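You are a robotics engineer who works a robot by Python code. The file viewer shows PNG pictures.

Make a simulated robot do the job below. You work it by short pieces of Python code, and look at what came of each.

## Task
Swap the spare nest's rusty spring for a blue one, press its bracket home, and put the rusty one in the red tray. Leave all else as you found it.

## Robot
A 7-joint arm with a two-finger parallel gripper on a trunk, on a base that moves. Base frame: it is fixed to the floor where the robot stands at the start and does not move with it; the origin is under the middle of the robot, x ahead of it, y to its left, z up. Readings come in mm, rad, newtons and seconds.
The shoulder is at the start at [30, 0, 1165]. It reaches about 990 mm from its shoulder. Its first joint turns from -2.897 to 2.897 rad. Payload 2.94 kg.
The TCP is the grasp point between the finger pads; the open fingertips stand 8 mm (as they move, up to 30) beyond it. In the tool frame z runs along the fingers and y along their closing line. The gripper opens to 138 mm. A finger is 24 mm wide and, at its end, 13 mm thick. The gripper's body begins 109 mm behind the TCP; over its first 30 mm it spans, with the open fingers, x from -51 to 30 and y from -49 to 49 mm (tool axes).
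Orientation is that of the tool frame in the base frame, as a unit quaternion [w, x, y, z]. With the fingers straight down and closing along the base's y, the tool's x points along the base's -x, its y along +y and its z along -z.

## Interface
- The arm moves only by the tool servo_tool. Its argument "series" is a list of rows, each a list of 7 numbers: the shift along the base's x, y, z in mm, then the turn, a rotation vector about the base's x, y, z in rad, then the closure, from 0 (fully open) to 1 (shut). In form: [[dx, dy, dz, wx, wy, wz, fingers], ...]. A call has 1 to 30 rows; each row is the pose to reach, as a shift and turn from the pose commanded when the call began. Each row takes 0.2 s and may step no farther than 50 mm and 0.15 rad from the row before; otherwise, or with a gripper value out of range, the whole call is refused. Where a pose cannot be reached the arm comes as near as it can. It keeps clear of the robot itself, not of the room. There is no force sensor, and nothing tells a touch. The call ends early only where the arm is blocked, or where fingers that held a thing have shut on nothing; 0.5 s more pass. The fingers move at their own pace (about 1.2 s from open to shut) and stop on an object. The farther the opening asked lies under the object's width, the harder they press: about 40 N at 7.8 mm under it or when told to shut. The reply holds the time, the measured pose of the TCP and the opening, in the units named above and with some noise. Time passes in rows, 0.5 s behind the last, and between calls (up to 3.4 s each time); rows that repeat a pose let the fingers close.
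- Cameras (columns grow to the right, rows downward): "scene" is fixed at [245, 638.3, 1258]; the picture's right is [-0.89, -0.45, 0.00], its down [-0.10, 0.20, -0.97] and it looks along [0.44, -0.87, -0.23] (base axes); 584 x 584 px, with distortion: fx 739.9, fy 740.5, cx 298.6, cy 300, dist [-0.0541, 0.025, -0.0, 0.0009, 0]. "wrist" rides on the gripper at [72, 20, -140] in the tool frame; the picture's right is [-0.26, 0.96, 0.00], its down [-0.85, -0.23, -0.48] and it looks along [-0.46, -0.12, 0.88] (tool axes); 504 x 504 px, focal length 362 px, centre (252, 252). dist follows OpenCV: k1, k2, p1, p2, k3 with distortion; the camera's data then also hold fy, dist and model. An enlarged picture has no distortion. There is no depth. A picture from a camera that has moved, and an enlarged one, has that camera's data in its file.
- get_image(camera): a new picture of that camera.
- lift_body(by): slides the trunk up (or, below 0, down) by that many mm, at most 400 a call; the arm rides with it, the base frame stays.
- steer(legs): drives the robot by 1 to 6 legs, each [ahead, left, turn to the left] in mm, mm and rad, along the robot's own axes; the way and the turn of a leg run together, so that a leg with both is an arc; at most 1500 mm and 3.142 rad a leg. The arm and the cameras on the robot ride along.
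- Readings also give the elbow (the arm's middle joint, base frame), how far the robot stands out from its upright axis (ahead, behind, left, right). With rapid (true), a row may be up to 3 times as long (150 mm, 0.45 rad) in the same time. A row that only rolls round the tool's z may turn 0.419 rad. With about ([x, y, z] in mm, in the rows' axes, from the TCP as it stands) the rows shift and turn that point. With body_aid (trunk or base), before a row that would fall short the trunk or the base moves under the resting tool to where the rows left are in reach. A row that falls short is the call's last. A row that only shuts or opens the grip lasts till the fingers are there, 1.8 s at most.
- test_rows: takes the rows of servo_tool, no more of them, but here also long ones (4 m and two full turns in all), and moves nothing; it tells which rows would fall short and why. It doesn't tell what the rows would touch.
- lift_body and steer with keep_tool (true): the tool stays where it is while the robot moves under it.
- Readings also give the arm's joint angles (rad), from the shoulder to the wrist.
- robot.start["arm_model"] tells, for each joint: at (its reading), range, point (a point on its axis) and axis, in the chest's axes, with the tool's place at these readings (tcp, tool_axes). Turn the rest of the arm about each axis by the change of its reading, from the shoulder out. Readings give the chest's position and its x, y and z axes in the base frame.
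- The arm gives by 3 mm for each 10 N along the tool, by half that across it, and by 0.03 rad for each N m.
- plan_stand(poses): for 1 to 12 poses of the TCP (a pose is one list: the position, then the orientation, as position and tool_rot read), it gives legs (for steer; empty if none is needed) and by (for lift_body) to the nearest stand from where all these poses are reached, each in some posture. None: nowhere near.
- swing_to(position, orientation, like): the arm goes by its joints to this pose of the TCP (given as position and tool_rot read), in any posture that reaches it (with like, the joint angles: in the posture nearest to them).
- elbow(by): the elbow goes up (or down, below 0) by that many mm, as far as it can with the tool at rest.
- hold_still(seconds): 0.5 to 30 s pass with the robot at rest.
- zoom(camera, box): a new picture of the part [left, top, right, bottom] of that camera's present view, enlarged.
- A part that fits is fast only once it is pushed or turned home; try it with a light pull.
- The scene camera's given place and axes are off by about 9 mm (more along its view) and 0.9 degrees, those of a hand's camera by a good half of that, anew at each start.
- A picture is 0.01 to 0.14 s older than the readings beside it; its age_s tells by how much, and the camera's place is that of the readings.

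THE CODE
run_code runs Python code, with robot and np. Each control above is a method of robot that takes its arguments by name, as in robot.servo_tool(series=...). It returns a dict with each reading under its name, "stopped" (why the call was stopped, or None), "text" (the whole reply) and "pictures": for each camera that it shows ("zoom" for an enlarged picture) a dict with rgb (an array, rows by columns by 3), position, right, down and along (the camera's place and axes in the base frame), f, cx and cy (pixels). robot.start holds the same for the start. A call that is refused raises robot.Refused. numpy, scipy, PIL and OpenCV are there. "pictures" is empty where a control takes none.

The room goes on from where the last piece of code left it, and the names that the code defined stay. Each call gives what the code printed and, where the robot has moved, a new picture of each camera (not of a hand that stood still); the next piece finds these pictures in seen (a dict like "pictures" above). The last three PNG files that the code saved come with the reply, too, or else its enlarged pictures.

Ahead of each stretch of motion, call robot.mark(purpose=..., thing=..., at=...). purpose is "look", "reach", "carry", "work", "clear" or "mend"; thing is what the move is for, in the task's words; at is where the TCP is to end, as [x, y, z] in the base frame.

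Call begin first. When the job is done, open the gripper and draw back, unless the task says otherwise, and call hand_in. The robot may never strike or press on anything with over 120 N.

Request:
begin()

```text
The code runs in /workdir/runs/start0.
t: 0.0
position: [255.9, -232.4, 1182.7]
tool_rot: [0.0, 0.0, 1.0, 0.0]
finger_gap: 138.0
joint angles: [0.667, -0.152, -0.119, 2.023, -0.019, 1.269, -0.778]
elbow: [10.9, 10.6, 1525.3]
trunk travel left (down, up): [-385.0, 68.0]
robot x, y, heading: [-3.6, -1.1, -0.004]
stands out: [307.0, 283.0, 283.0, 326.0]
chest position: [0.2, -0.6, 1166.2]
chest axes: [[1.0, 0.0, 0.0], [0.0, 1.0, 0.0], [0.0, 0.0, 1.0]]
at 0 s; pictures: scene, wrist
```

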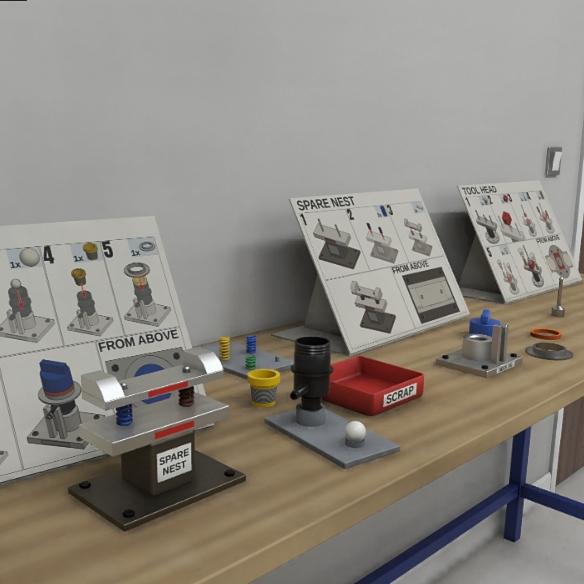

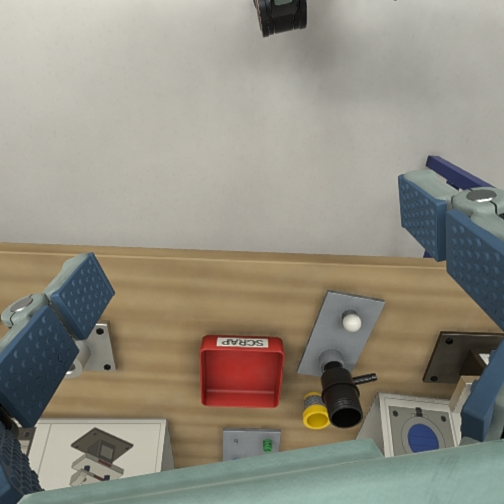

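```python
from PIL import Image
print(robot.start.keys())
for k,v in robot.start['pictures'].items():
    print(k,{a:b for a,b in v.items() if a!='rgb'})
print(robot.start['arm_model'])
def Z(cam,box,name):
    r=robot.zoom(camera=cam,box=box)
    p=r['pictures']['zoom']
    Image.fromarray(p['rgb']).save(name)
    print(p['rgb'].shape,{a:b for a,b in p.items() if a!='rgb'})
    return p
z1=Z('scene',[285,180,475,370],'a.png')
z2=Z('scene',[60,335,260,535],'b.png')
z3=Z('scene',[200,315,310,425],'c.png')
```

```text
dict_keys(['stopped', 'text', 't', 'position', 'tool_rot', 'finger_gap', 'joint angles', 'elbow', 'trunk travel left (down, up)', 'robot x, y, heading', 'stands out', 'chest position', 'chest axes', 'pictures', 'arm_model'])
scene {'position': array([ 245. ,  638.3, 1258. ]), 'right': array([-0.8911, -0.4537,  0.    ]), 'down': array([-0.1022,  0.2007, -0.9743]), 'along': array([ 0.4421, -0.8682, -0.2252]), 'f': 739.9, 'cx': 298.6, 'cy': 300.0, 'fy': 740.5, 'dist': array([-0.0541,  0.025 , -0.    ,  0.0009,  0.    ]), 'model': 'radial', 'age_s': 0.057}
wrist {'position': array([ 183.5, -213.5, 1323.2]), 'right': array([0.2614, 0.9652, 0.0011]), 'down': array([ 0.8487, -0.2305,  0.4759]), 'along': array([ 0.4597, -0.1234, -0.8794]), 'f': 362.1, 'cx': 252.0, 'cy': 252.0, 'age_s': 0.046}
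{'at': [0.66724, -0.15184, -0.11816, 2.02284, -0.01868, 1.26903, -0.77842], 'range': [[-2.86234, 2.86234], [-1.46608, 2.05949], [-2.56563, 2.56563], [0.03491, 2.56563], [-2.86234, 2.86234], [-2.00713, 2.00713], [-3.00197, 3.00197]], 'point': [[30.0, 0.0, -140.0], [30.0, 0.0, 0.0], [17.2, 10.1, 106.8], [11.1, 9.7, 361.0], [94.1, -73.0, 360.4], [255.9, -232.6, 289.8], [255.9, -232.6, 219.8]], 'axis': [[0.0, 0.0, -1.0], [0.6188, 0.7855, 0.0], [-0.1187, 0.0935, 0.9885], [0.706, 0.708, 0.0178], [0.6799, -0.6706, -0.2968], [0.7022, 0.712, -0.0001], [0.0002, -0.0003, -1.0]], 'slides': [False, False, False, False, False, False, False], 'tcp': [255.9, -232.6, 17.8], 'tool_axes': [[-1.0, 0.0001, -0.0002], [0.0001, 1.0, -0.0003], [0.0002, -0.0003, -1.0]]}
(584, 584, 3) {'position': array([ 245. ,  638.3, 1258. ]), 'right': array([-0.8911, -0.4537,  0.    ]), 'down': array([-0.1022,  0.2007, -0.9743]), 'along': array([ 0.4421, -0.8682, -0.2252]), 'f': 2265.9, 'cx': 41.6, 'cy': 368.8, 'age_s': 0.057}
(584, 584, 3) {'position': array([ 245. ,  638.3, 1258. ]), 'right': array([-0.8911, -0.4537,  0.    ]), 'down': array([-0.1022,  0.2007, -0.9743]), 'along': array([ 0.4421, -0.8682, -0.2252]), 'f': 2131.4, 'cx': 695.2, 'cy': -100.3, 'age_s': 0.057}
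(584, 584, 3) {'position': array([ 245. ,  638.3, 1258. ]), 'right': array([-0.8911, -0.4537,  0.    ]), 'down': array([-0.1022,  0.2007, -0.9743]), 'along': array([ 0.4421, -0.8682, -0.2252]), 'f': 3918.6, 'cx': 523.7, 'cy': -79.4, 'age_s': 0.057}
at 0 s; pictures: a.png, b.png, c.png
```

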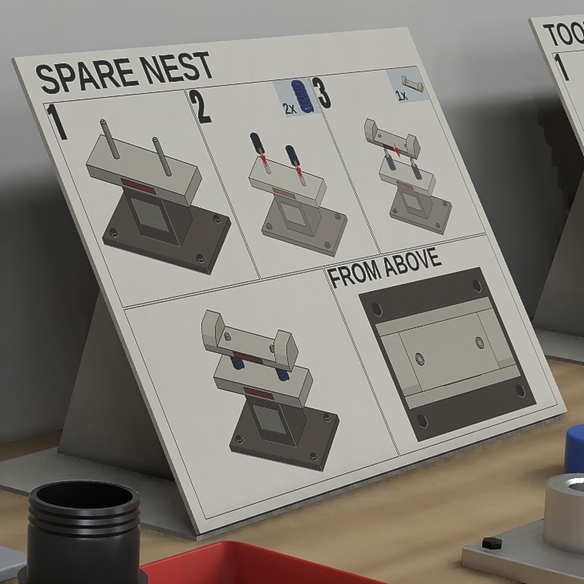

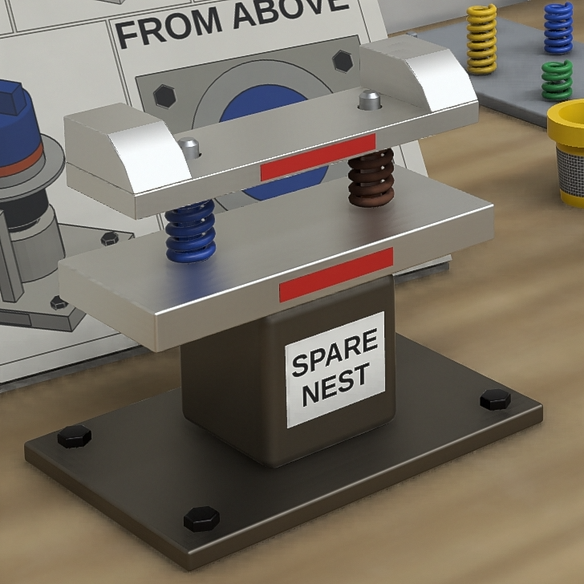

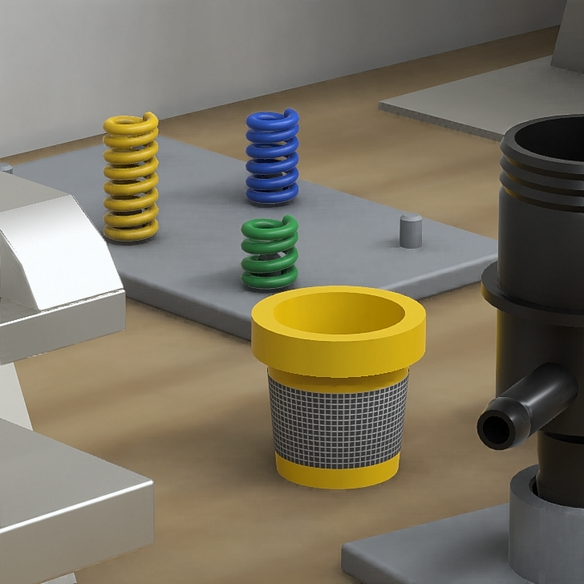

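```python
z4=Z('scene',[300,205,370,275],'a.png')
z5=Z('scene',[385,195,450,260],'b.png')
z6=Z('scene',[340,270,410,340],'c.png')
```

```text
(584, 584, 3) {'position': array([ 245. ,  638.3, 1258. ]), 'right': array([-0.8911, -0.4537,  0.    ]), 'down': array([-0.1022,  0.2007, -0.9743]), 'along': array([ 0.4421, -0.8682, -0.2252]), 'f': 6167.7, 'cx': -12.0, 'cy': 792.3, 'age_s': 0.057}
(584, 584, 3) {'position': array([ 245. ,  638.3, 1258. ]), 'right': array([-0.8911, -0.4537,  0.    ]), 'down': array([-0.1022,  0.2007, -0.9743]), 'along': array([ 0.4421, -0.8682, -0.2252]), 'f': 6609.4, 'cx': -772.3, 'cy': 940.5, 'age_s': 0.057}
(584, 584, 3) {'position': array([ 245. ,  638.3, 1258. ]), 'right': array([-0.8911, -0.4537,  0.    ]), 'down': array([-0.1022,  0.2007, -0.9743]), 'along': array([ 0.4421, -0.8682, -0.2252]), 'f': 6160.4, 'cx': -344.6, 'cy': 250.1, 'age_s': 0.057}
at 0 s; pictures: a.png, b.png, c.png
```

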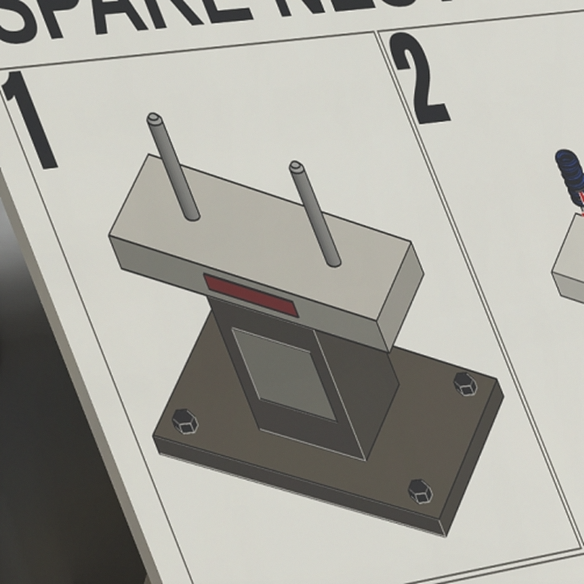

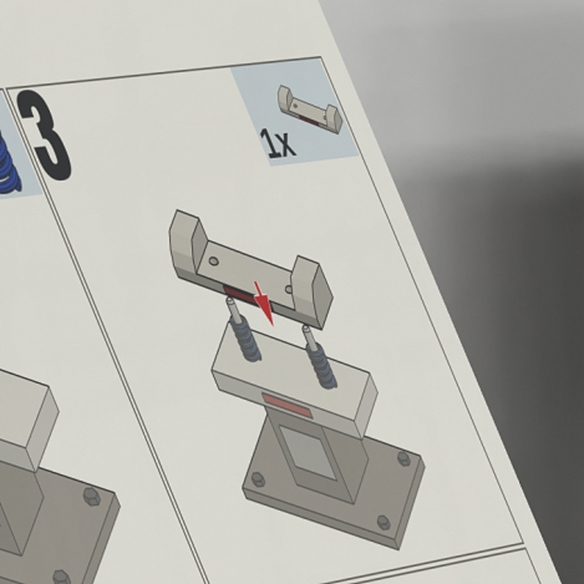

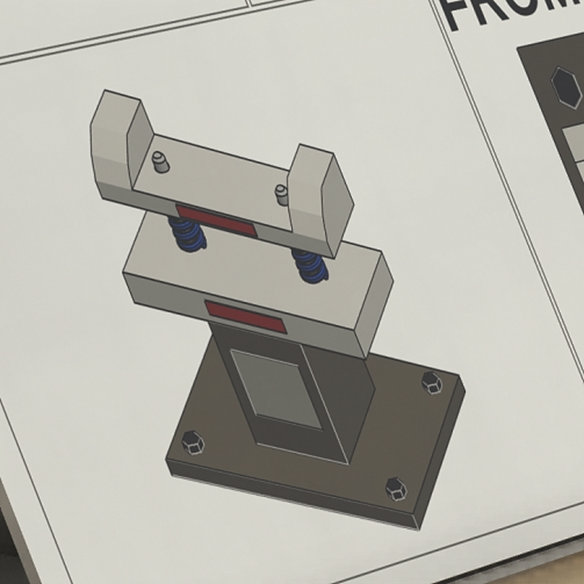

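```python
z7=Z('scene',[75,355,165,445],'a.png')
z8=Z('scene',[145,340,235,430],'b.png')
z9=Z('wrist',[180,280,400,500],'c.png')
```

```text
(584, 584, 3) {'position': array([ 245. ,  638.3, 1258. ]), 'right': array([-0.8911, -0.4537,  0.    ]), 'down': array([-0.1022,  0.2007, -0.9743]), 'along': array([ 0.4421, -0.8682, -0.2252]), 'f': 4728.8, 'cx': 1439.8, 'cy': -350.6, 'age_s': 0.057}
(584, 584, 3) {'position': array([ 245. ,  638.3, 1258. ]), 'right': array([-0.8911, -0.4537,  0.    ]), 'down': array([-0.1022,  0.2007, -0.9743]), 'along': array([ 0.4421, -0.8682, -0.2252]), 'f': 4763.7, 'cx': 993.5, 'cy': -256.6, 'age_s': 0.057}
(504, 504, 3) {'position': array([ 183.5, -213.5, 1323.2]), 'right': array([0.2614, 0.9652, 0.0011]), 'down': array([ 0.8487, -0.2305,  0.4759]), 'along': array([ 0.4597, -0.1234, -0.8794]), 'f': 829.4, 'cx': 164.9, 'cy': -64.1, 'age_s': 0.046}
at 0 s; pictures: a.png, b.png, c.png
```

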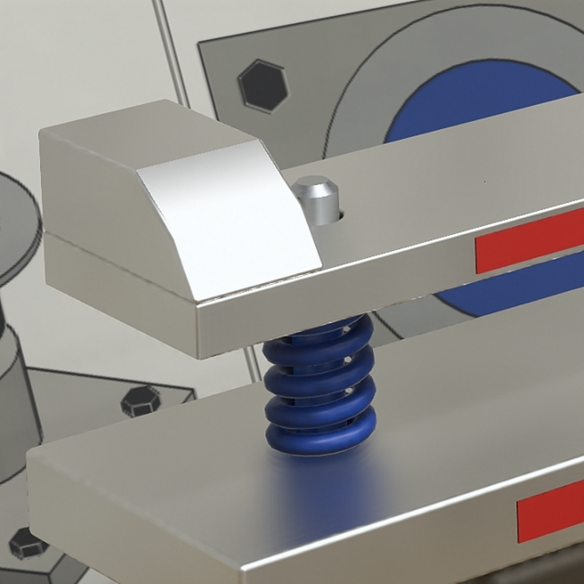

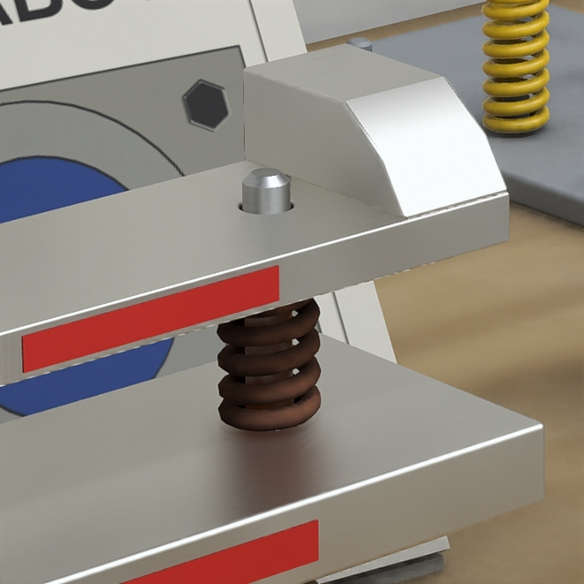

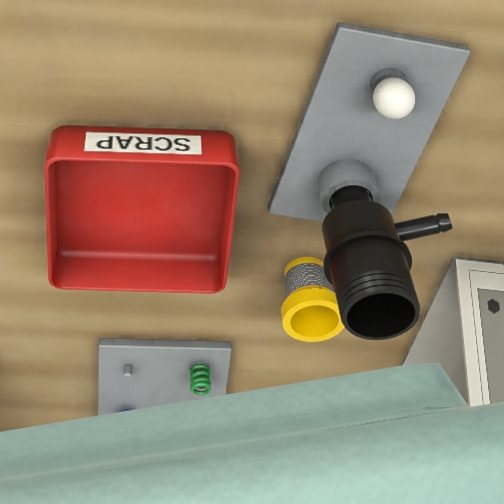

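```python
import cv2
from scipy.spatial.transform import Rotation as Rot
from scipy.optimize import least_squares
np.set_printoptions(precision=2,suppress=True)
def Z(cam,box,name=None):
    r=robot.zoom(camera=cam,box=[int(b) for b in box])
    p=r['pictures']['zoom']
    if name: Image.fromarray(p['rgb']).save(name)
    return p
def ray(p,uv):
    f=p['f'];fy=p.get('fy',f)
    if 'dist' in p:
        K=np.array([[f,0,p['cx']],[0,fy,p['cy']],[0,0,1]])
        x,y=cv2.undistortPoints(np.array([[uv]],float),K,np.array(p['dist'],float))[0,0]
    else:
        x=(uv[0]-p['cx'])/f;y=(uv[1]-p['cy'])/fy
    d=np.array(p['along'])+x*np.array(p['right'])+y*np.array(p['down'])
    return np.array(p['position'],float),d/np.linalg.norm(d)
def proj(p,X):
    X=np.atleast_2d(np.array(X,float))-p['position']
    x=X@p['right']/(X@p['along']);y=X@p['down']/(X@p['along'])
    if 'dist' in p:
        k1,k2,p1,p2,k3=p['dist'];r2=x*x+y*y;c=1+k1*r2+k2*r2*r2+k3*r2**3
        x,y=x*c+2*p1*x*y+p2*(r2+2*x*x),y*c+p1*(r2+2*y*y)+2*p2*x*y
    return np.stack([p['cx']+p['f']*x,p['cy']+p.get('fy',p['f'])*y],1)
def tri(*obs):
    A=np.zeros((3,3));b=np.zeros(3);R=[ray(*o) for o in obs]
    for o,d in R:
        M=np.eye(3)-np.outer(d,d);A+=M;b+=M@o
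    X=np.linalg.solve(A,b)
    return X,[round(float(np.linalg.norm(np.cross(X-o,d))),1) for o,d in R]
def onz(p,uv,z):
    o,d=ray(p,uv);return o+d*(z-o[2])/d[2]
S0=robot.start['pictures']['scene'];W0=robot.start['pictures']['wrist']
za=Z('scene',[255,325,435,505],'a.png')
zb=Z('wrist',[404,310,504,410],'b.png')
zc=Z('wrist',[20,300,140,420],'c.png')
print('ball',tri((S0,(355.5,430)),(z9,(394,98))))
print('green top',tri((z3,(270,226)),(z9,(200,388))))
print('peg top',tri((z3,(411,217)),(z9,(128,372))))
print('yellow cup',tri((z3,(338,313)),(z9,(313,320))))
```

```text
ball (array([ 569.86, -159.41,  891.79]), [2.6, 2.6])
green top (array([ 839.52, -359.41,  890.78]), [2.7, 2.7])
peg top (array([ 821.04, -417.67,  879.23]), [3.8, 3.8])
yellow cup (array([ 752.93, -249.94,  909.19]), [2.5, 2.5])
at 0 s; pictures: a.png, b.png, c.png
```

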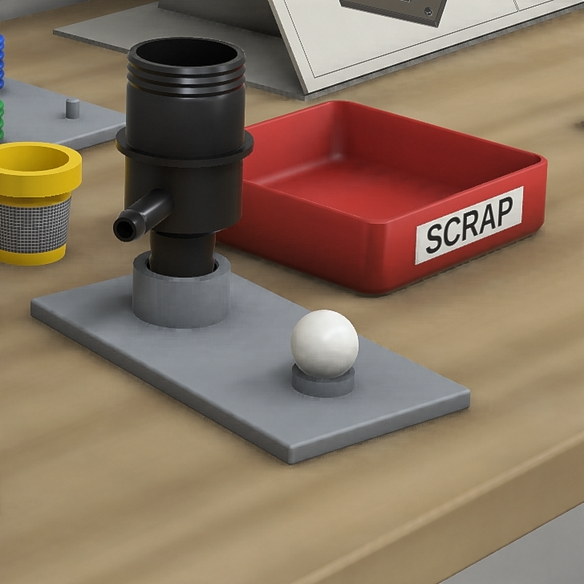

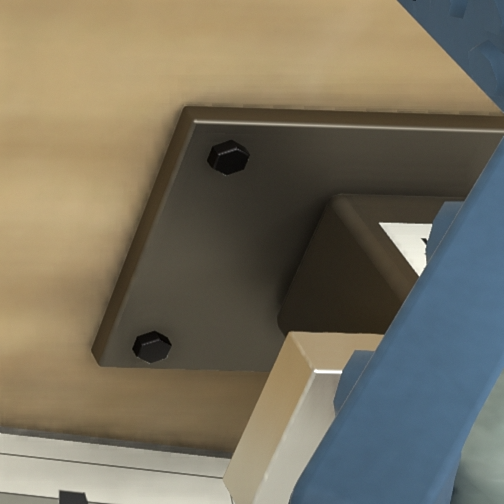

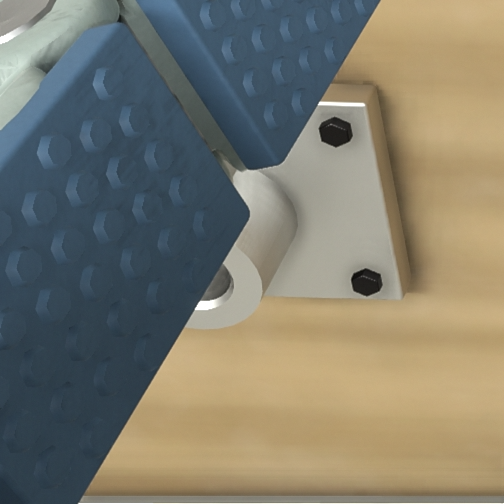

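```python
print('plate near corner top',tri((za,(291,448)),(z9,(470,50))))
print('plate corner2 top',tri((za,(470,391)),(z9,(338,27))))
print('nest base corner top (front right)',tri((z2,(543,405)),(zb,(195,122))))
print('nest bolt front right',tri((z2,(495,396)),(zb,(229,160))))
print('nest platform front right top',tri((z2,(494,206)),(zb,(314,371))))
print('nest platform front right bot',tri((z2,(494,238)),(zb,(290,332))))
for z in [855,860,865,870]:
    print(z,[onz(z2,u,z) for u in [(543,405),(190,555),(24,445)]])
for z in [955,960,965]:
    print(z,[onz(z2,u,z) for u in [(494,206),(155,314),(59,260)]])
for z in [855,860]:
  print('edge',[onz(W0,u,z) for u in [(0,250),(250,258),(440,266)]],[onz(S0,u,z) for u in [(180,584),(584,377)]])
```

```text
plate near corner top (array([ 559.08, -102.46,  873.07]), [2.6, 2.6])
plate corner2 top (array([ 519.28, -184.56,  870.68]), [2.7, 2.7])
nest base corner top (front right) (array([645.39, -19.66, 875.65]), [2.2, 2.2])
nest bolt front right (array([661.53, -10.81, 879.29]), [2.7, 2.7])
nest platform front right top (array([668.51, -22.44, 953.99]), [1.3, 1.3])
nest platform front right bot (array([668.36, -22.22, 940.4 ]), [1.8, 1.8])
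855 [array([670.37, -58.03, 855.  ]), array([722.61, 101.51, 855.  ]), array([836.65,  65.84, 855.  ])]
860 [array([665.09, -49.39, 860.  ]), array([716.68, 108.17, 860.  ]), array([829.31,  72.94, 860.  ])]
865 [array([659.81, -40.75, 865.  ]), array([710.75, 114.83, 865.  ]), array([821.97,  80.04, 865.  ])]
870 [array([654.54, -32.11, 870.  ]), array([704.83, 121.49, 870.  ]), array([814.63,  87.15, 870.  ])]
955 [array([669.39, -22.54, 955.  ]), array([718.65, 116.33, 955.  ]), array([781.84,  95.21, 955.  ])]
960 [array([662.39, -11.63, 960.  ]), array([710.84, 124.94, 960.  ]), array([772.98, 104.17, 960.  ])]
965 [array([655.38,  -0.73, 965.  ]), array([703.02, 133.55, 965.  ]), array([764.13, 113.13, 965.  ])]
edge [array([ 328.34, -634.53,  855.  ]), array([ 437.24, -284.71,  855.  ]), array([525.35, -12.81, 855.  ])] [array([610.9 , 158.49, 855.  ]), array([ 349.96, -621.95,  855.  ])]
edge [array([ 326.79, -630.03,  860.  ]), array([ 434.53, -283.95,  860.  ]), array([521.7 , -14.95, 860.  ])] [array([606.36, 164.45, 860.  ]), array([ 348.66, -606.31,  860.  ])]
at 0 s; pictures: none, as the robot has not moved
```

```python
zd=Z('wrist',[200,0,420,220],'a.png')
ze=Z('scene',[340,340,584,584],'b.png')
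zf=Z('scene',[180,300,330,450],'c.png')
th=np.radians(18.3)
U=np.array([np.cos(th),-np.sin(th),0]);V=np.array([np.sin(th),np.cos(th),0]);EZ=np.array([0,0,1.])
def uv(p): return np.array([p@U,p@V,p[2]])
def xyz(u,v,z): return u*U+v*V+z*EZ
print('springs on nest',[uv(onz(p,u,955)) for p,u in [(z7,(321,436)),(z8,(269,410))]])
print('rack',[uv(onz(z3,u,872)) for u in [(273,198),(131,233),(270,282),(411,245)]])
print('tray',[uv(onz(z9,u,897)) for u in [(47,160),(240,163),(225,293),(49,290)]])
print('card1 base',[uv(onz(S0,u,866)) for u in [(0,483),(212,425)]])
print('card2 base',[uv(onz(S0,u,866)) for u in [(349,355),(469,316),(272,335)]])
print('wall',[uv(onz(S0,u,866)) for u in [(200,345),(300,321)]])
print('valve top',uv(tri((za,(186,53)),(z9,(380,314)))[0]))
def quat(yaw,tilt=0):
    # yaw: rotation about base z from the start orientation
    R=Rot.from_rotvec([0,0,yaw])*Rot.from_quat([0,1,0,0])
    q=R.as_quat();return [q[3],q[0],q[1],q[2]]
poses=[list(xyz(680,254,1000))+quat(-th+np.pi/2),list(xyz(680,254,1080))+quat(-th),list(xyz(968,-144,905))+quat(-th),list(xyz(968,-144,1000))+quat(-th)]
print(robot.plan_stand(poses=poses))
print(robot.plan_stand(poses=poses[:2]))
```

```text
springs on nest [array([683.3 , 298.78, 955.  ]), array([683.35, 217.61, 955.  ])]
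rack [array([ 984.86, -142.14,  872.  ]), array([988.16, -83.81, 872.  ]), array([918.16, -82.61, 872.  ]), array([ 914.77, -139.8 ,  872.  ])]
tray [array([ 650.03, -202.9 ,  897.  ]), array([645.65, -70.75, 897.  ]), array([777.98, -69.22, 897.  ]), array([ 781.77, -203.06,  897.  ])]
card1 base [array([817.93, 385.72, 866.  ]), array([783.73, 104.84, 866.  ])]
card2 base [array([ 865.35, -268.24,  866.  ]), array([ 870.12, -663.57,  866.  ]), array([1058.33, -259.88,  866.  ])]
wall [array([1102.15, -117.61,  866.  ]), array([1096.53, -374.96,  866.  ])]
valve top [682.56  12.66 985.33]
{'stopped': None, 'text': 'legs: [[300.0, -225.0, 0.0], [0.0, 0.0, -0.262]]\nby: 0.0', 'legs': [[300.0, -225.0, 0.0], [0.0, 0.0, -0.262]], 'by': 0.0, 'pictures': {}}
{'stopped': None, 'text': 'legs: [[150.0, 0.0, 0.0]]\nby: 0.0', 'legs': [[150.0, 0.0, 0.0]], 'by': 0.0, 'pictures': {}}
at 0 s; pictures: scene, wrist, a.png, b.png, c.png
```

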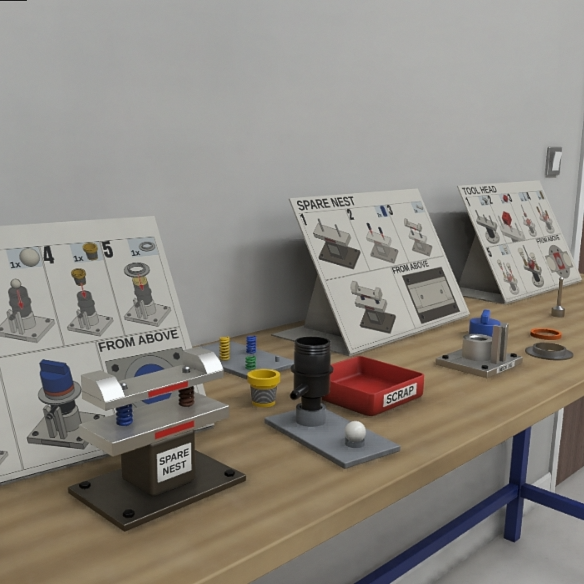

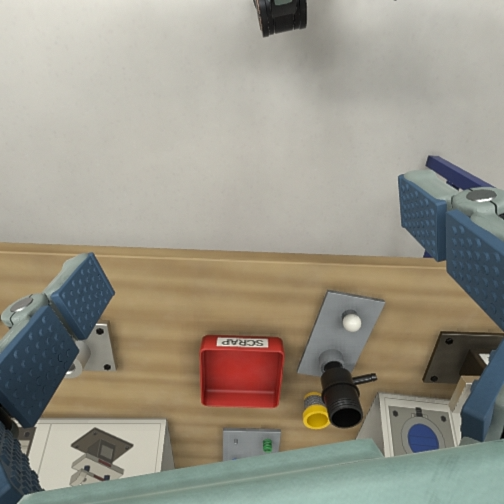

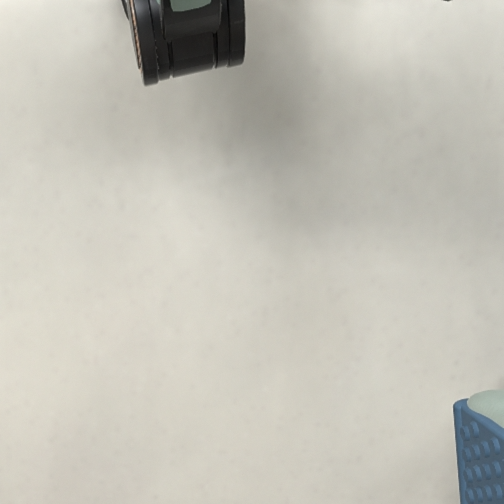

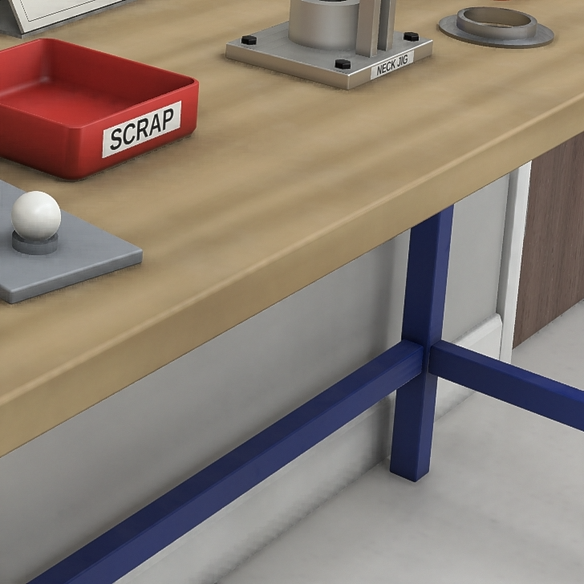

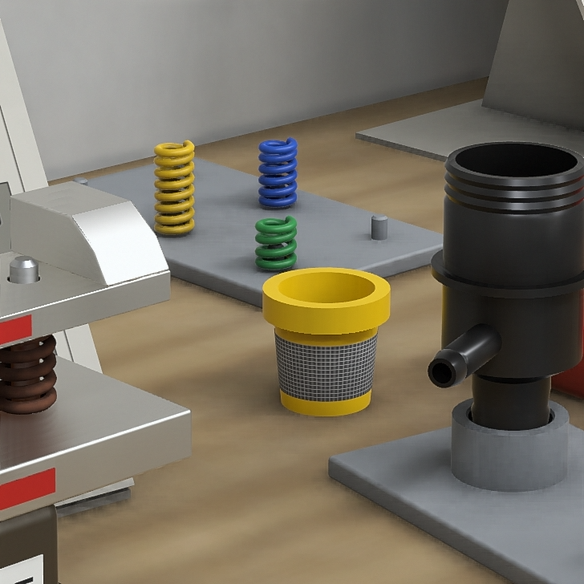

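```python
YAW=-th-np.pi/2
for ps in [[(683,258,1010),(683,258,1090),(565,258,895),(985,-142,905),(985,-142,1040),(715,-137,930)],
           [(1040,-142,905)],[(1080,-142,905)],[(1130,-142,905)],[(1200,-142,905)],[(985,-142,905)]]:
    r=robot.plan_stand(poses=[[float(a) for a in list(xyz(*p))+quat(YAW)] for p in ps])
    print(ps[-1],r.get('legs'),r.get('by'), uv(np.array(r['legs'][0][:2]+[0])) if r.get('legs') else None)
print(proj(S0,[xyz(565,258,866),xyz(660,440,866),xyz(683,258,1090)]))
def onu(p,px,u):
    o,d=ray(p,px);return uv(o+d*(u-o@U)/(d@U))
def onv(p,px,v):
    o,d=ray(p,px);return uv(o+d*(v-o@V)/(d@V))
print('pin tops',onu(z7,(314,180),683.3),onu(z8,(265,172),683.3))
print('holes',onu(z7,(316,215),683.3),onu(z8,(266,206),683.3))
print('card1 top right',onv(S0,(155,216),100),'card2 top left',onv(S0,(289,198),-265))
```

```text
(715, -137, 930) [[300.0, -225.0, 0.0], [0.0, 0.0, -0.262]] 0.0 [ 355.48 -119.42    0.  ]
(1040, -142, 905) [[525.0, -225.0, 0.0]] -300.0 [569.1  -48.77   0.  ]
(1080, -142, 905) [[525.0, -225.0, 0.0]] -300.0 [569.1  -48.77   0.  ]
(1130, -142, 905) [[525.0, -300.0, 0.0], [0.0, 0.0, 0.262]] -300.0 [ 592.65 -119.98    0.  ]
(1200, -142, 905) [[525.0, -300.0, 0.0], [0.0, 0.0, 0.262]] -300.0 [ 592.65 -119.98    0.  ]
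(985, -142, 905) [[450.0, -225.0, 0.0]] -300.0 [497.89 -72.32   0.  ]
[[226.97 525.63]
 [ 13.99 557.34]
 [151.01 292.59]]
pin tops [683.3  297.39 999.28] [683.3  216.66 998.68]
holes [683.3  297.38 993.24] [683.3  216.71 992.48]
card1 top right [ 906.44  100.   1140.06] card2 top left [1014.74 -265.   1134.63]
at 0 s; pictures: scene, wrist
```

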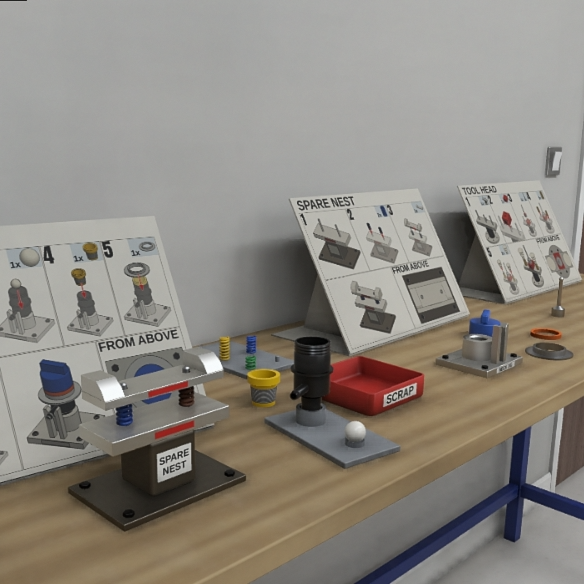

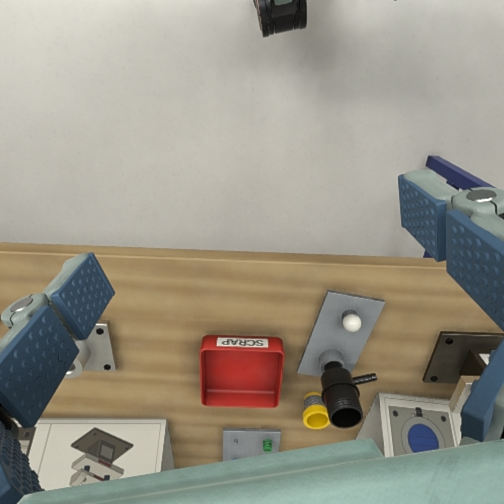

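```python
tgt=xyz(295,-60,0)[:2]-np.array([-3.6,-1.1]); w=-th+0.004
c,s=np.cos(0.004),np.sin(0.004); tgt=np.array([[c,-s],[s,c]])@tgt
M=np.array([[np.sin(w),-(1-np.cos(w))],[1-np.cos(w),np.sin(w)]])/w
al=np.linalg.solve(M,tgt);print(al,w)
robot.mark(purpose='reach',thing="spare nest's bracket",at=[float(a) for a in xyz(551,-292,1183)])
r=robot.steer(legs=[[float(al[0]),float(al[1]),float(w)]])
print(r['text'])
```

```text
[ 286.48 -104.35] -0.3153952531149623
t: 2.3
position: [438.6, -445.2, 1182.7]
tool_rot: [0.001, 0.157, 0.988, 0.0]
finger_gap: 138.0
joint angles: [0.667, -0.152, -0.119, 2.023, -0.019, 1.269, -0.778]
elbow: [280.6, -139.2, 1528.1]
trunk travel left (down, up): [-385.0, 68.0]
robot x, y, heading: [265.9, -144.0, -0.317]
stands out: [307.0, 283.0, 283.0, 326.0]
chest position: [267.1, -145.0, 1165.5]
chest axes: [[0.9507, -0.3102, -0.0002], [0.3102, 0.9507, 0.0001], [0.0002, -0.0001, 1.0]]
at 2 s; pictures: scene, wrist
```

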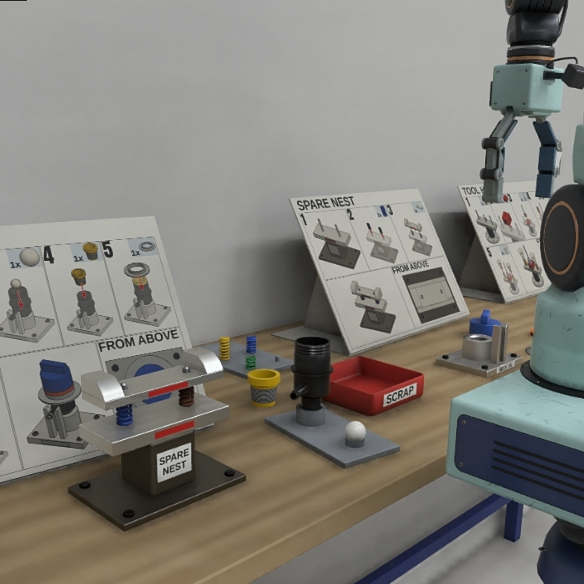

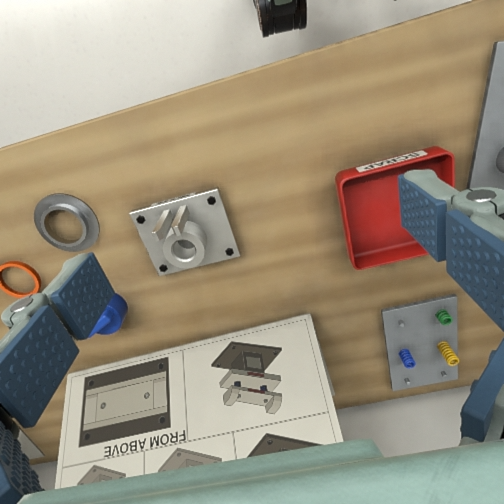

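```python
W1=seen['wrist'];S1=seen['scene'];last=r
print({a:b for a,b in W1.items() if a!='rgb'})
w1a=Z('wrist',[370,290,475,395],'a.png')
w1b=Z('wrist',[65,335,195,465],'b.png')
s1a=Z('scene',[434,55,584,205],'c.png')
def Rq(q): return Rot.from_quat([q[1],q[2],q[3],q[0]])
RD=Rq(quat(YAW))
cmd={'p':np.array(r['position']),'R':Rq(r['tool_rot']),'g':0.0}
def path_rows(pts,Rt=None,g=None,vmax=42,n=None,gwin=(0,1),rad=35,hold=0):
    # smooth path through base-frame waypoints (corners rounded), eased ends
    P=[cmd['p']]+[np.array(p,float) for p in pts]
    D=[P[0]]
    for i in range(1,len(P)-1):
        a,b,c=P[i-1],P[i],P[i+1]
        rr=rad[i-1] if hasattr(rad,'__len__') else rad
        la,lc=np.linalg.norm(a-b),np.linalg.norm(c-b)
        p0=b+(a-b)/la*min(rr,la*(0.95 if i==1 else .5));p2=b+(c-b)/lc*min(rr,lc*(0.95 if i==len(P)-2 else .5))
        for t in np.linspace(0,1,15): D.append((1-t)**2*p0+2*t*(1-t)*b+t*t*p2)
    D.append(P[-1]);D=np.array(D)
    s=np.r_[0,np.cumsum(np.linalg.norm(np.diff(D,axis=0),axis=1))];L=s[-1]
    Rt=cmd['R'] if Rt is None else Rt
    rv=(Rt*cmd['R'].inv()).as_rotvec()
    if n is None: n=int(max(2,np.ceil(L/vmax*1.34),np.ceil(np.linalg.norm(rv)/0.14*1.34)))
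    t=np.arange(1,n+1)/n;a=.25
    e=np.where(t<a,t*t/(2*a),np.where(t>1-a,1-a-(1-t)**2/(2*a),t-a/2))/(1-a)
    g=cmd['g'] if g is None else g
    rows=[]
    for ti,ei in zip(t,e):
        p=np.array([np.interp(ei*L,s,D[:,k]) for k in range(3)])
        gi=cmd['g']+(g-cmd['g'])*np.clip((ti-gwin[0])/(gwin[1]-gwin[0]),0,1)
        rows.append([float(x) for x in [*(p-cmd['p']),*(rv*ei),gi]])
    rows+= [rows[-1]]*hold
    return rows
def run(rows):
    global last
    last=robot.servo_tool(series=rows)
    e=rows[-1]
    cmd['p']=cmd['p']+np.array(e[:3]);cmd['R']=Rot.from_rotvec(e[3:6])*cmd['R'];cmd['g']=e[6]
    print('t',last['t'],'stopped',last['stopped'],'cmd',uv(cmd['p']),'meas',uv(np.array(last['position'])),'gap',last['finger_gap'],'rot err(mrad,uvz)',uv((Rq(last['tool_rot'])*cmd['R'].inv()).as_rotvec()*1000))
    if last['stopped']: print(last['text'])
    return last
def mark(pur,thing,p): robot.mark(purpose=pur,thing=thing,at=[float(a) for a in p])
rows=path_rows([xyz(683,258,1140),xyz(683,258,1065)],RD,0.49,rad=90)
print(len(rows));print(robot.test_rows(series=rows)['text'])
rv=rows[-1][3:6]
print(robot.test_rows(series=[rows[-1]]+[[float(a) for a in xyz(*p)-cmd['p']]+rv+[.5] for p in [(683,258,1010),(562,258,1060),(562,258,893),(683,218,1080),(985,-142,1060),(985,-142,903),(985,-142,1000),(715,-137,930)]])['text'])
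```

```text
{'position': array([ 374.6, -404.6, 1324.5]), 'right': array([ 0.55,  0.84, -0.  ]), 'down': array([ 0.74, -0.48,  0.48]), 'along': array([ 0.4 , -0.26, -0.88]), 'f': 362.1, 'cx': 252.0, 'cy': 252.0, 'age_s': 0.027}
20
would fall short: row 2, 3, 4, 5, 6, 7, 8, 9, 10, 11, 12, 13, 14, 15, 16, 17, 18, 19, 20 (row 2: the arm would meet the robot's body; short by 14.0 mm and 0.035 rad; another posture of the arm reaches the last pose; with body_aid the robot looks for a place from which the rows are in reach)
would fall short: row 1, 2, 3, 4, 5, 6 (row 1: the arm would meet the robot's body; short by 567.0 mm and 1.571 rad; another posture of the arm reaches the last pose; with body_aid the robot looks for a place from which the rows are in reach)
at 2 s; pictures: scene, wrist, a.png, b.png, c.png
```

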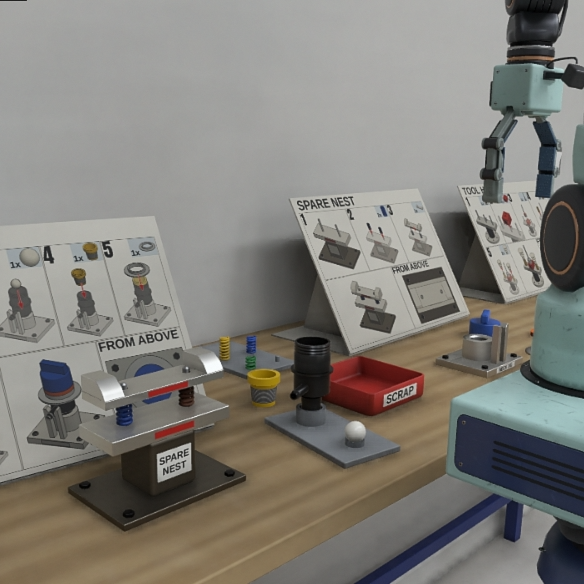

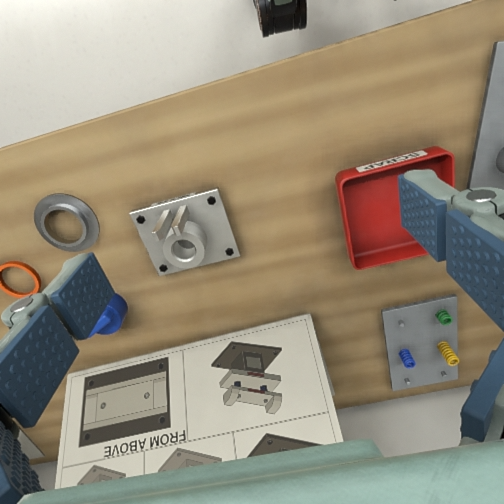

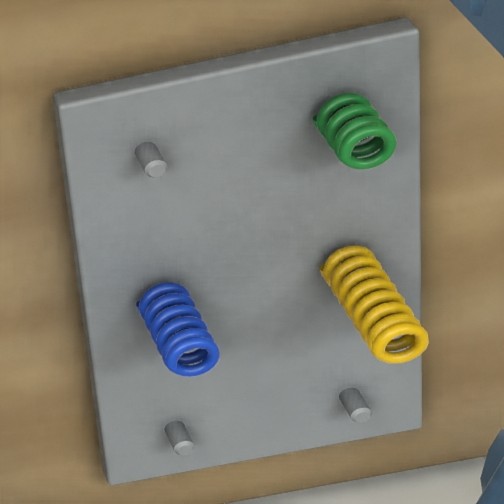

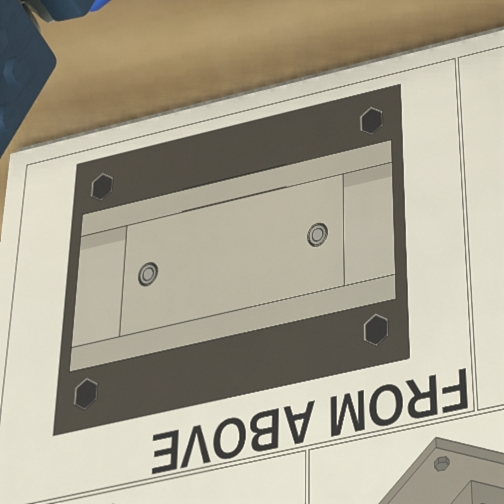

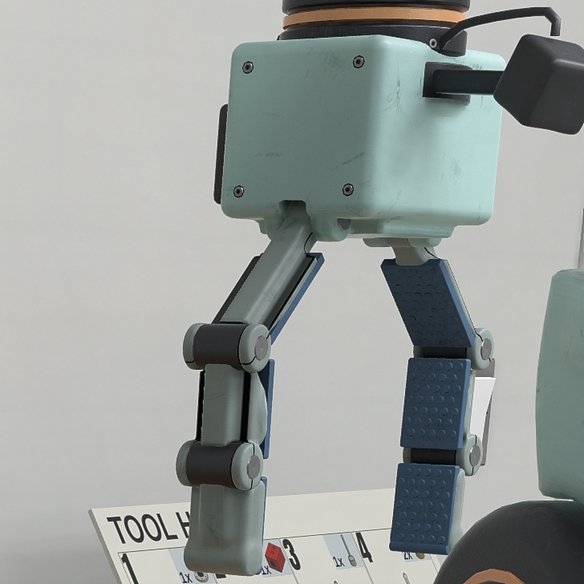

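```python
def T(name,*obs):
    X,e=tri(*obs);print(name,uv(X),e);return uv(X)
T('blue top',(z3,(273,118)),(w1a,(192,356)))
T('yellow top',(z3,(130,122)),(w1a,(399,342)))
T('green top',(z3,(270,226)),(w1a,(367,147)),(z9,(200,388)))
T('peg top',(z3,(411,217)),(w1a,(155,169)),(z9,(128,372)))
T('peg top wrist only',(w1a,(155,169)),(z9,(128,372)))
T('rack corner',(w1a,(60,106)),(z9,(99,346)))
T('rack corner2',(w1a,(418,30)),(z9,(231,348)))
rows=path_rows([xyz(720,-130,1175),xyz(695,240,1130),xyz(683,258,1065)],RD,0.49,rad=[120,90])
print(len(rows));print(robot.test_rows(series=rows)['text'])
rv=rows[-1][3:6]
print(robot.test_rows(series=rows[2::3]+[rows[-1]]+[[float(a) for a in xyz(*p)-cmd['p']]+rv+[.5] for p in [(683,258,1010),(562,258,1060),(562,258,893),(683,218,1080),(985,-142,1060),(985,-142,903),(985,-142,1000),(715,-137,930)]])['text'])
```

```text
blue top [ 969.95 -132.7   901.85] [3.6, 3.6]
yellow top [968.12 -71.12 913.14] [3.6, 3.6]
green top [902.89 -74.56 892.7 ] [4.6, 4.2, 4.2]
peg top [ 904.96 -135.98  880.82] [5.2, 3.3, 4.0]
peg top wrist only [ 892.53 -138.57  888.2 ] [1.5, 1.5]
rack corner [ 862.3  -164.14  885.76] [0.5, 0.5]
rack corner2 [861.81 -55.17 884.4 ] [1.1, 1.1]
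21
every row is in reach
every row is in reach
at 2 s; pictures: scene, wrist
```

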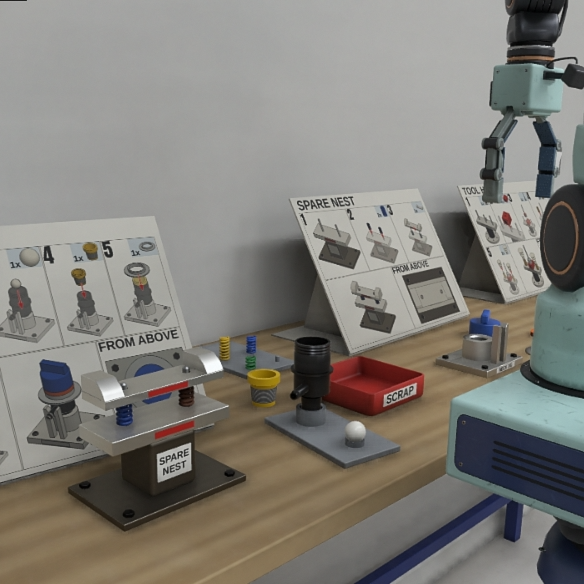

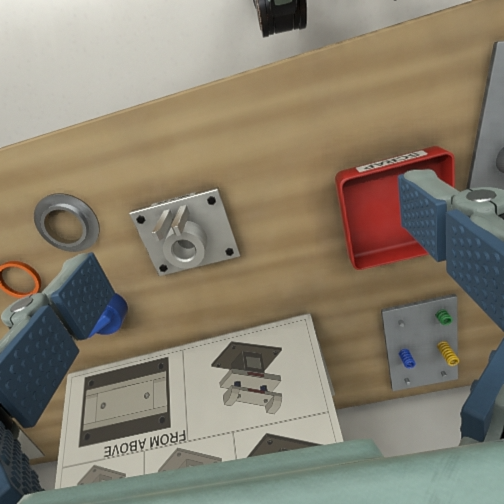

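```python
rows=path_rows([xyz(720,-130,1175),xyz(695,240,1135),xyz(681,260,1070)],RD,0.49,rad=[120,90])
mark('reach',"spare nest's bracket",xyz(681,260,1070))
r2=run(rows);print(r2['text'])
```

```text
t 6.9 stopped None cmd [ 681.  260. 1070.] meas [ 680.73  260.52 1070.3 ] gap 69.9 rot err(mrad,uvz) [ 0.45 -2.79  1.19]
t: 6.9
position: [728.1, 33.6, 1070.3]
tool_rot: [0.001, 0.81, 0.586, 0.001]
finger_gap: 69.9
joint angles: [-0.291, 0.386, 0.541, 1.77, -0.229, 1.045, 2.489]
elbow: [461.2, -141.4, 1486.6]
joints allow a turn about the tool's z of: [0.524, -6.109]
trunk travel left (down, up): [-385.0, 68.0]
robot x, y, heading: [266.3, -144.3, -0.317]
stands out: [441.0, 283.0, 409.0, 283.0]
chest position: [267.3, -145.2, 1166.0]
chest axes: [[0.9506, -0.3104, 0.0], [0.3104, 0.9506, 0.0], [0.0, 0.0, 1.0]]
at 7 s; pictures: scene, wrist
```

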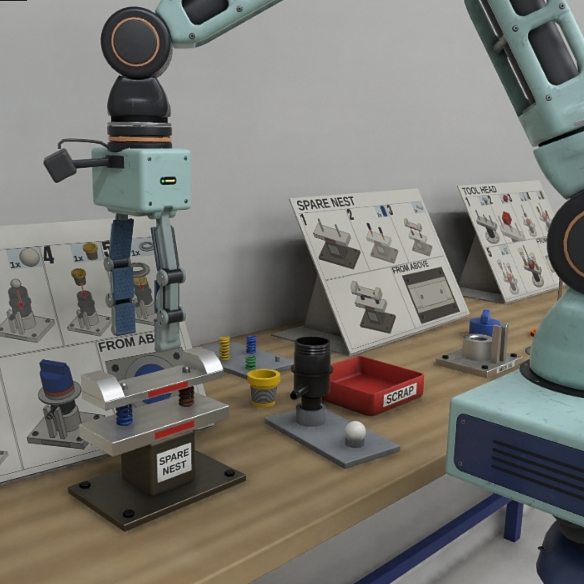

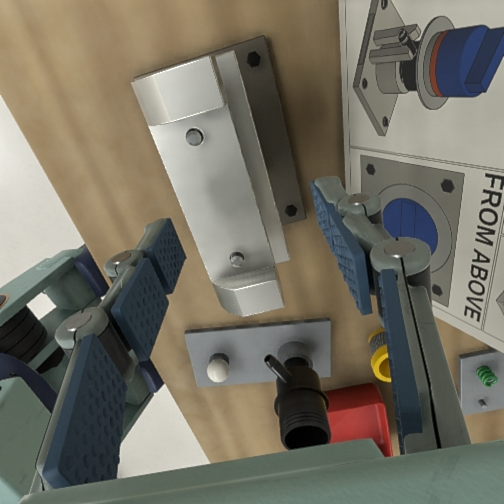

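```python
W2=seen['wrist'];S2=seen['scene']
w2a=Z('wrist',[125,30,275,180],'a.png')
w2b=Z('wrist',[190,195,320,325],'b.png')
s2a=Z('scene',[100,275,197,372],'c.png')
```

```text
at 7 s; pictures: a.png, b.png, c.png
```

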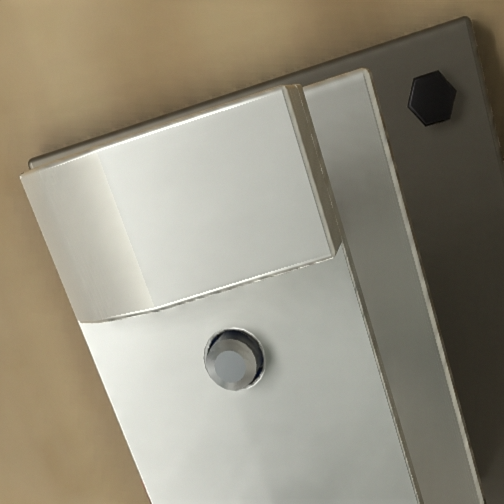

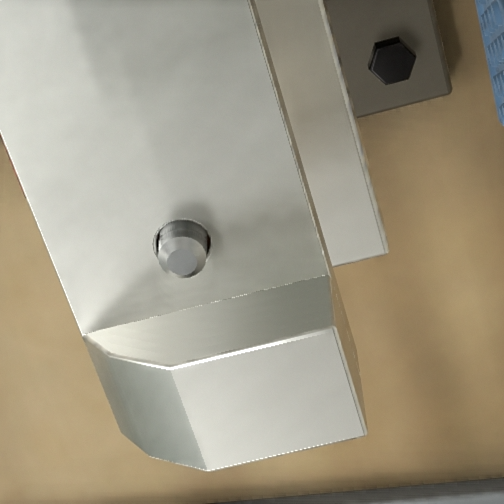

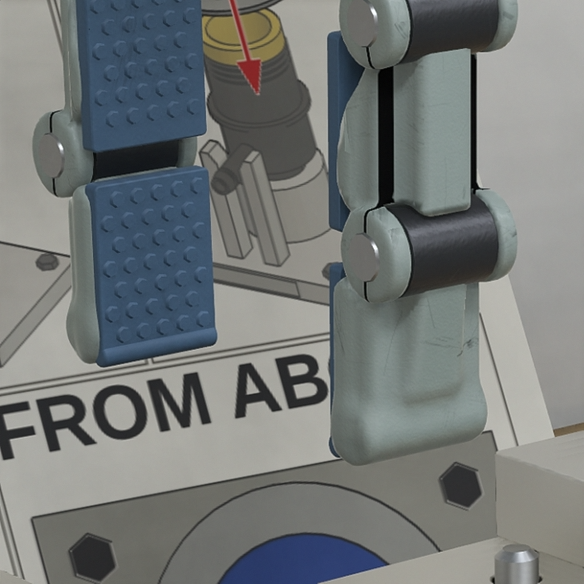

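```python
w2c=Z('wrist',[115,205,215,305],'a.png')
w2d=Z('wrist',[290,165,390,265],'b.png')
w2e=Z('wrist',[175,300,345,470],'c.png')
```

```text
at 7 s; pictures: a.png, b.png, c.png
```

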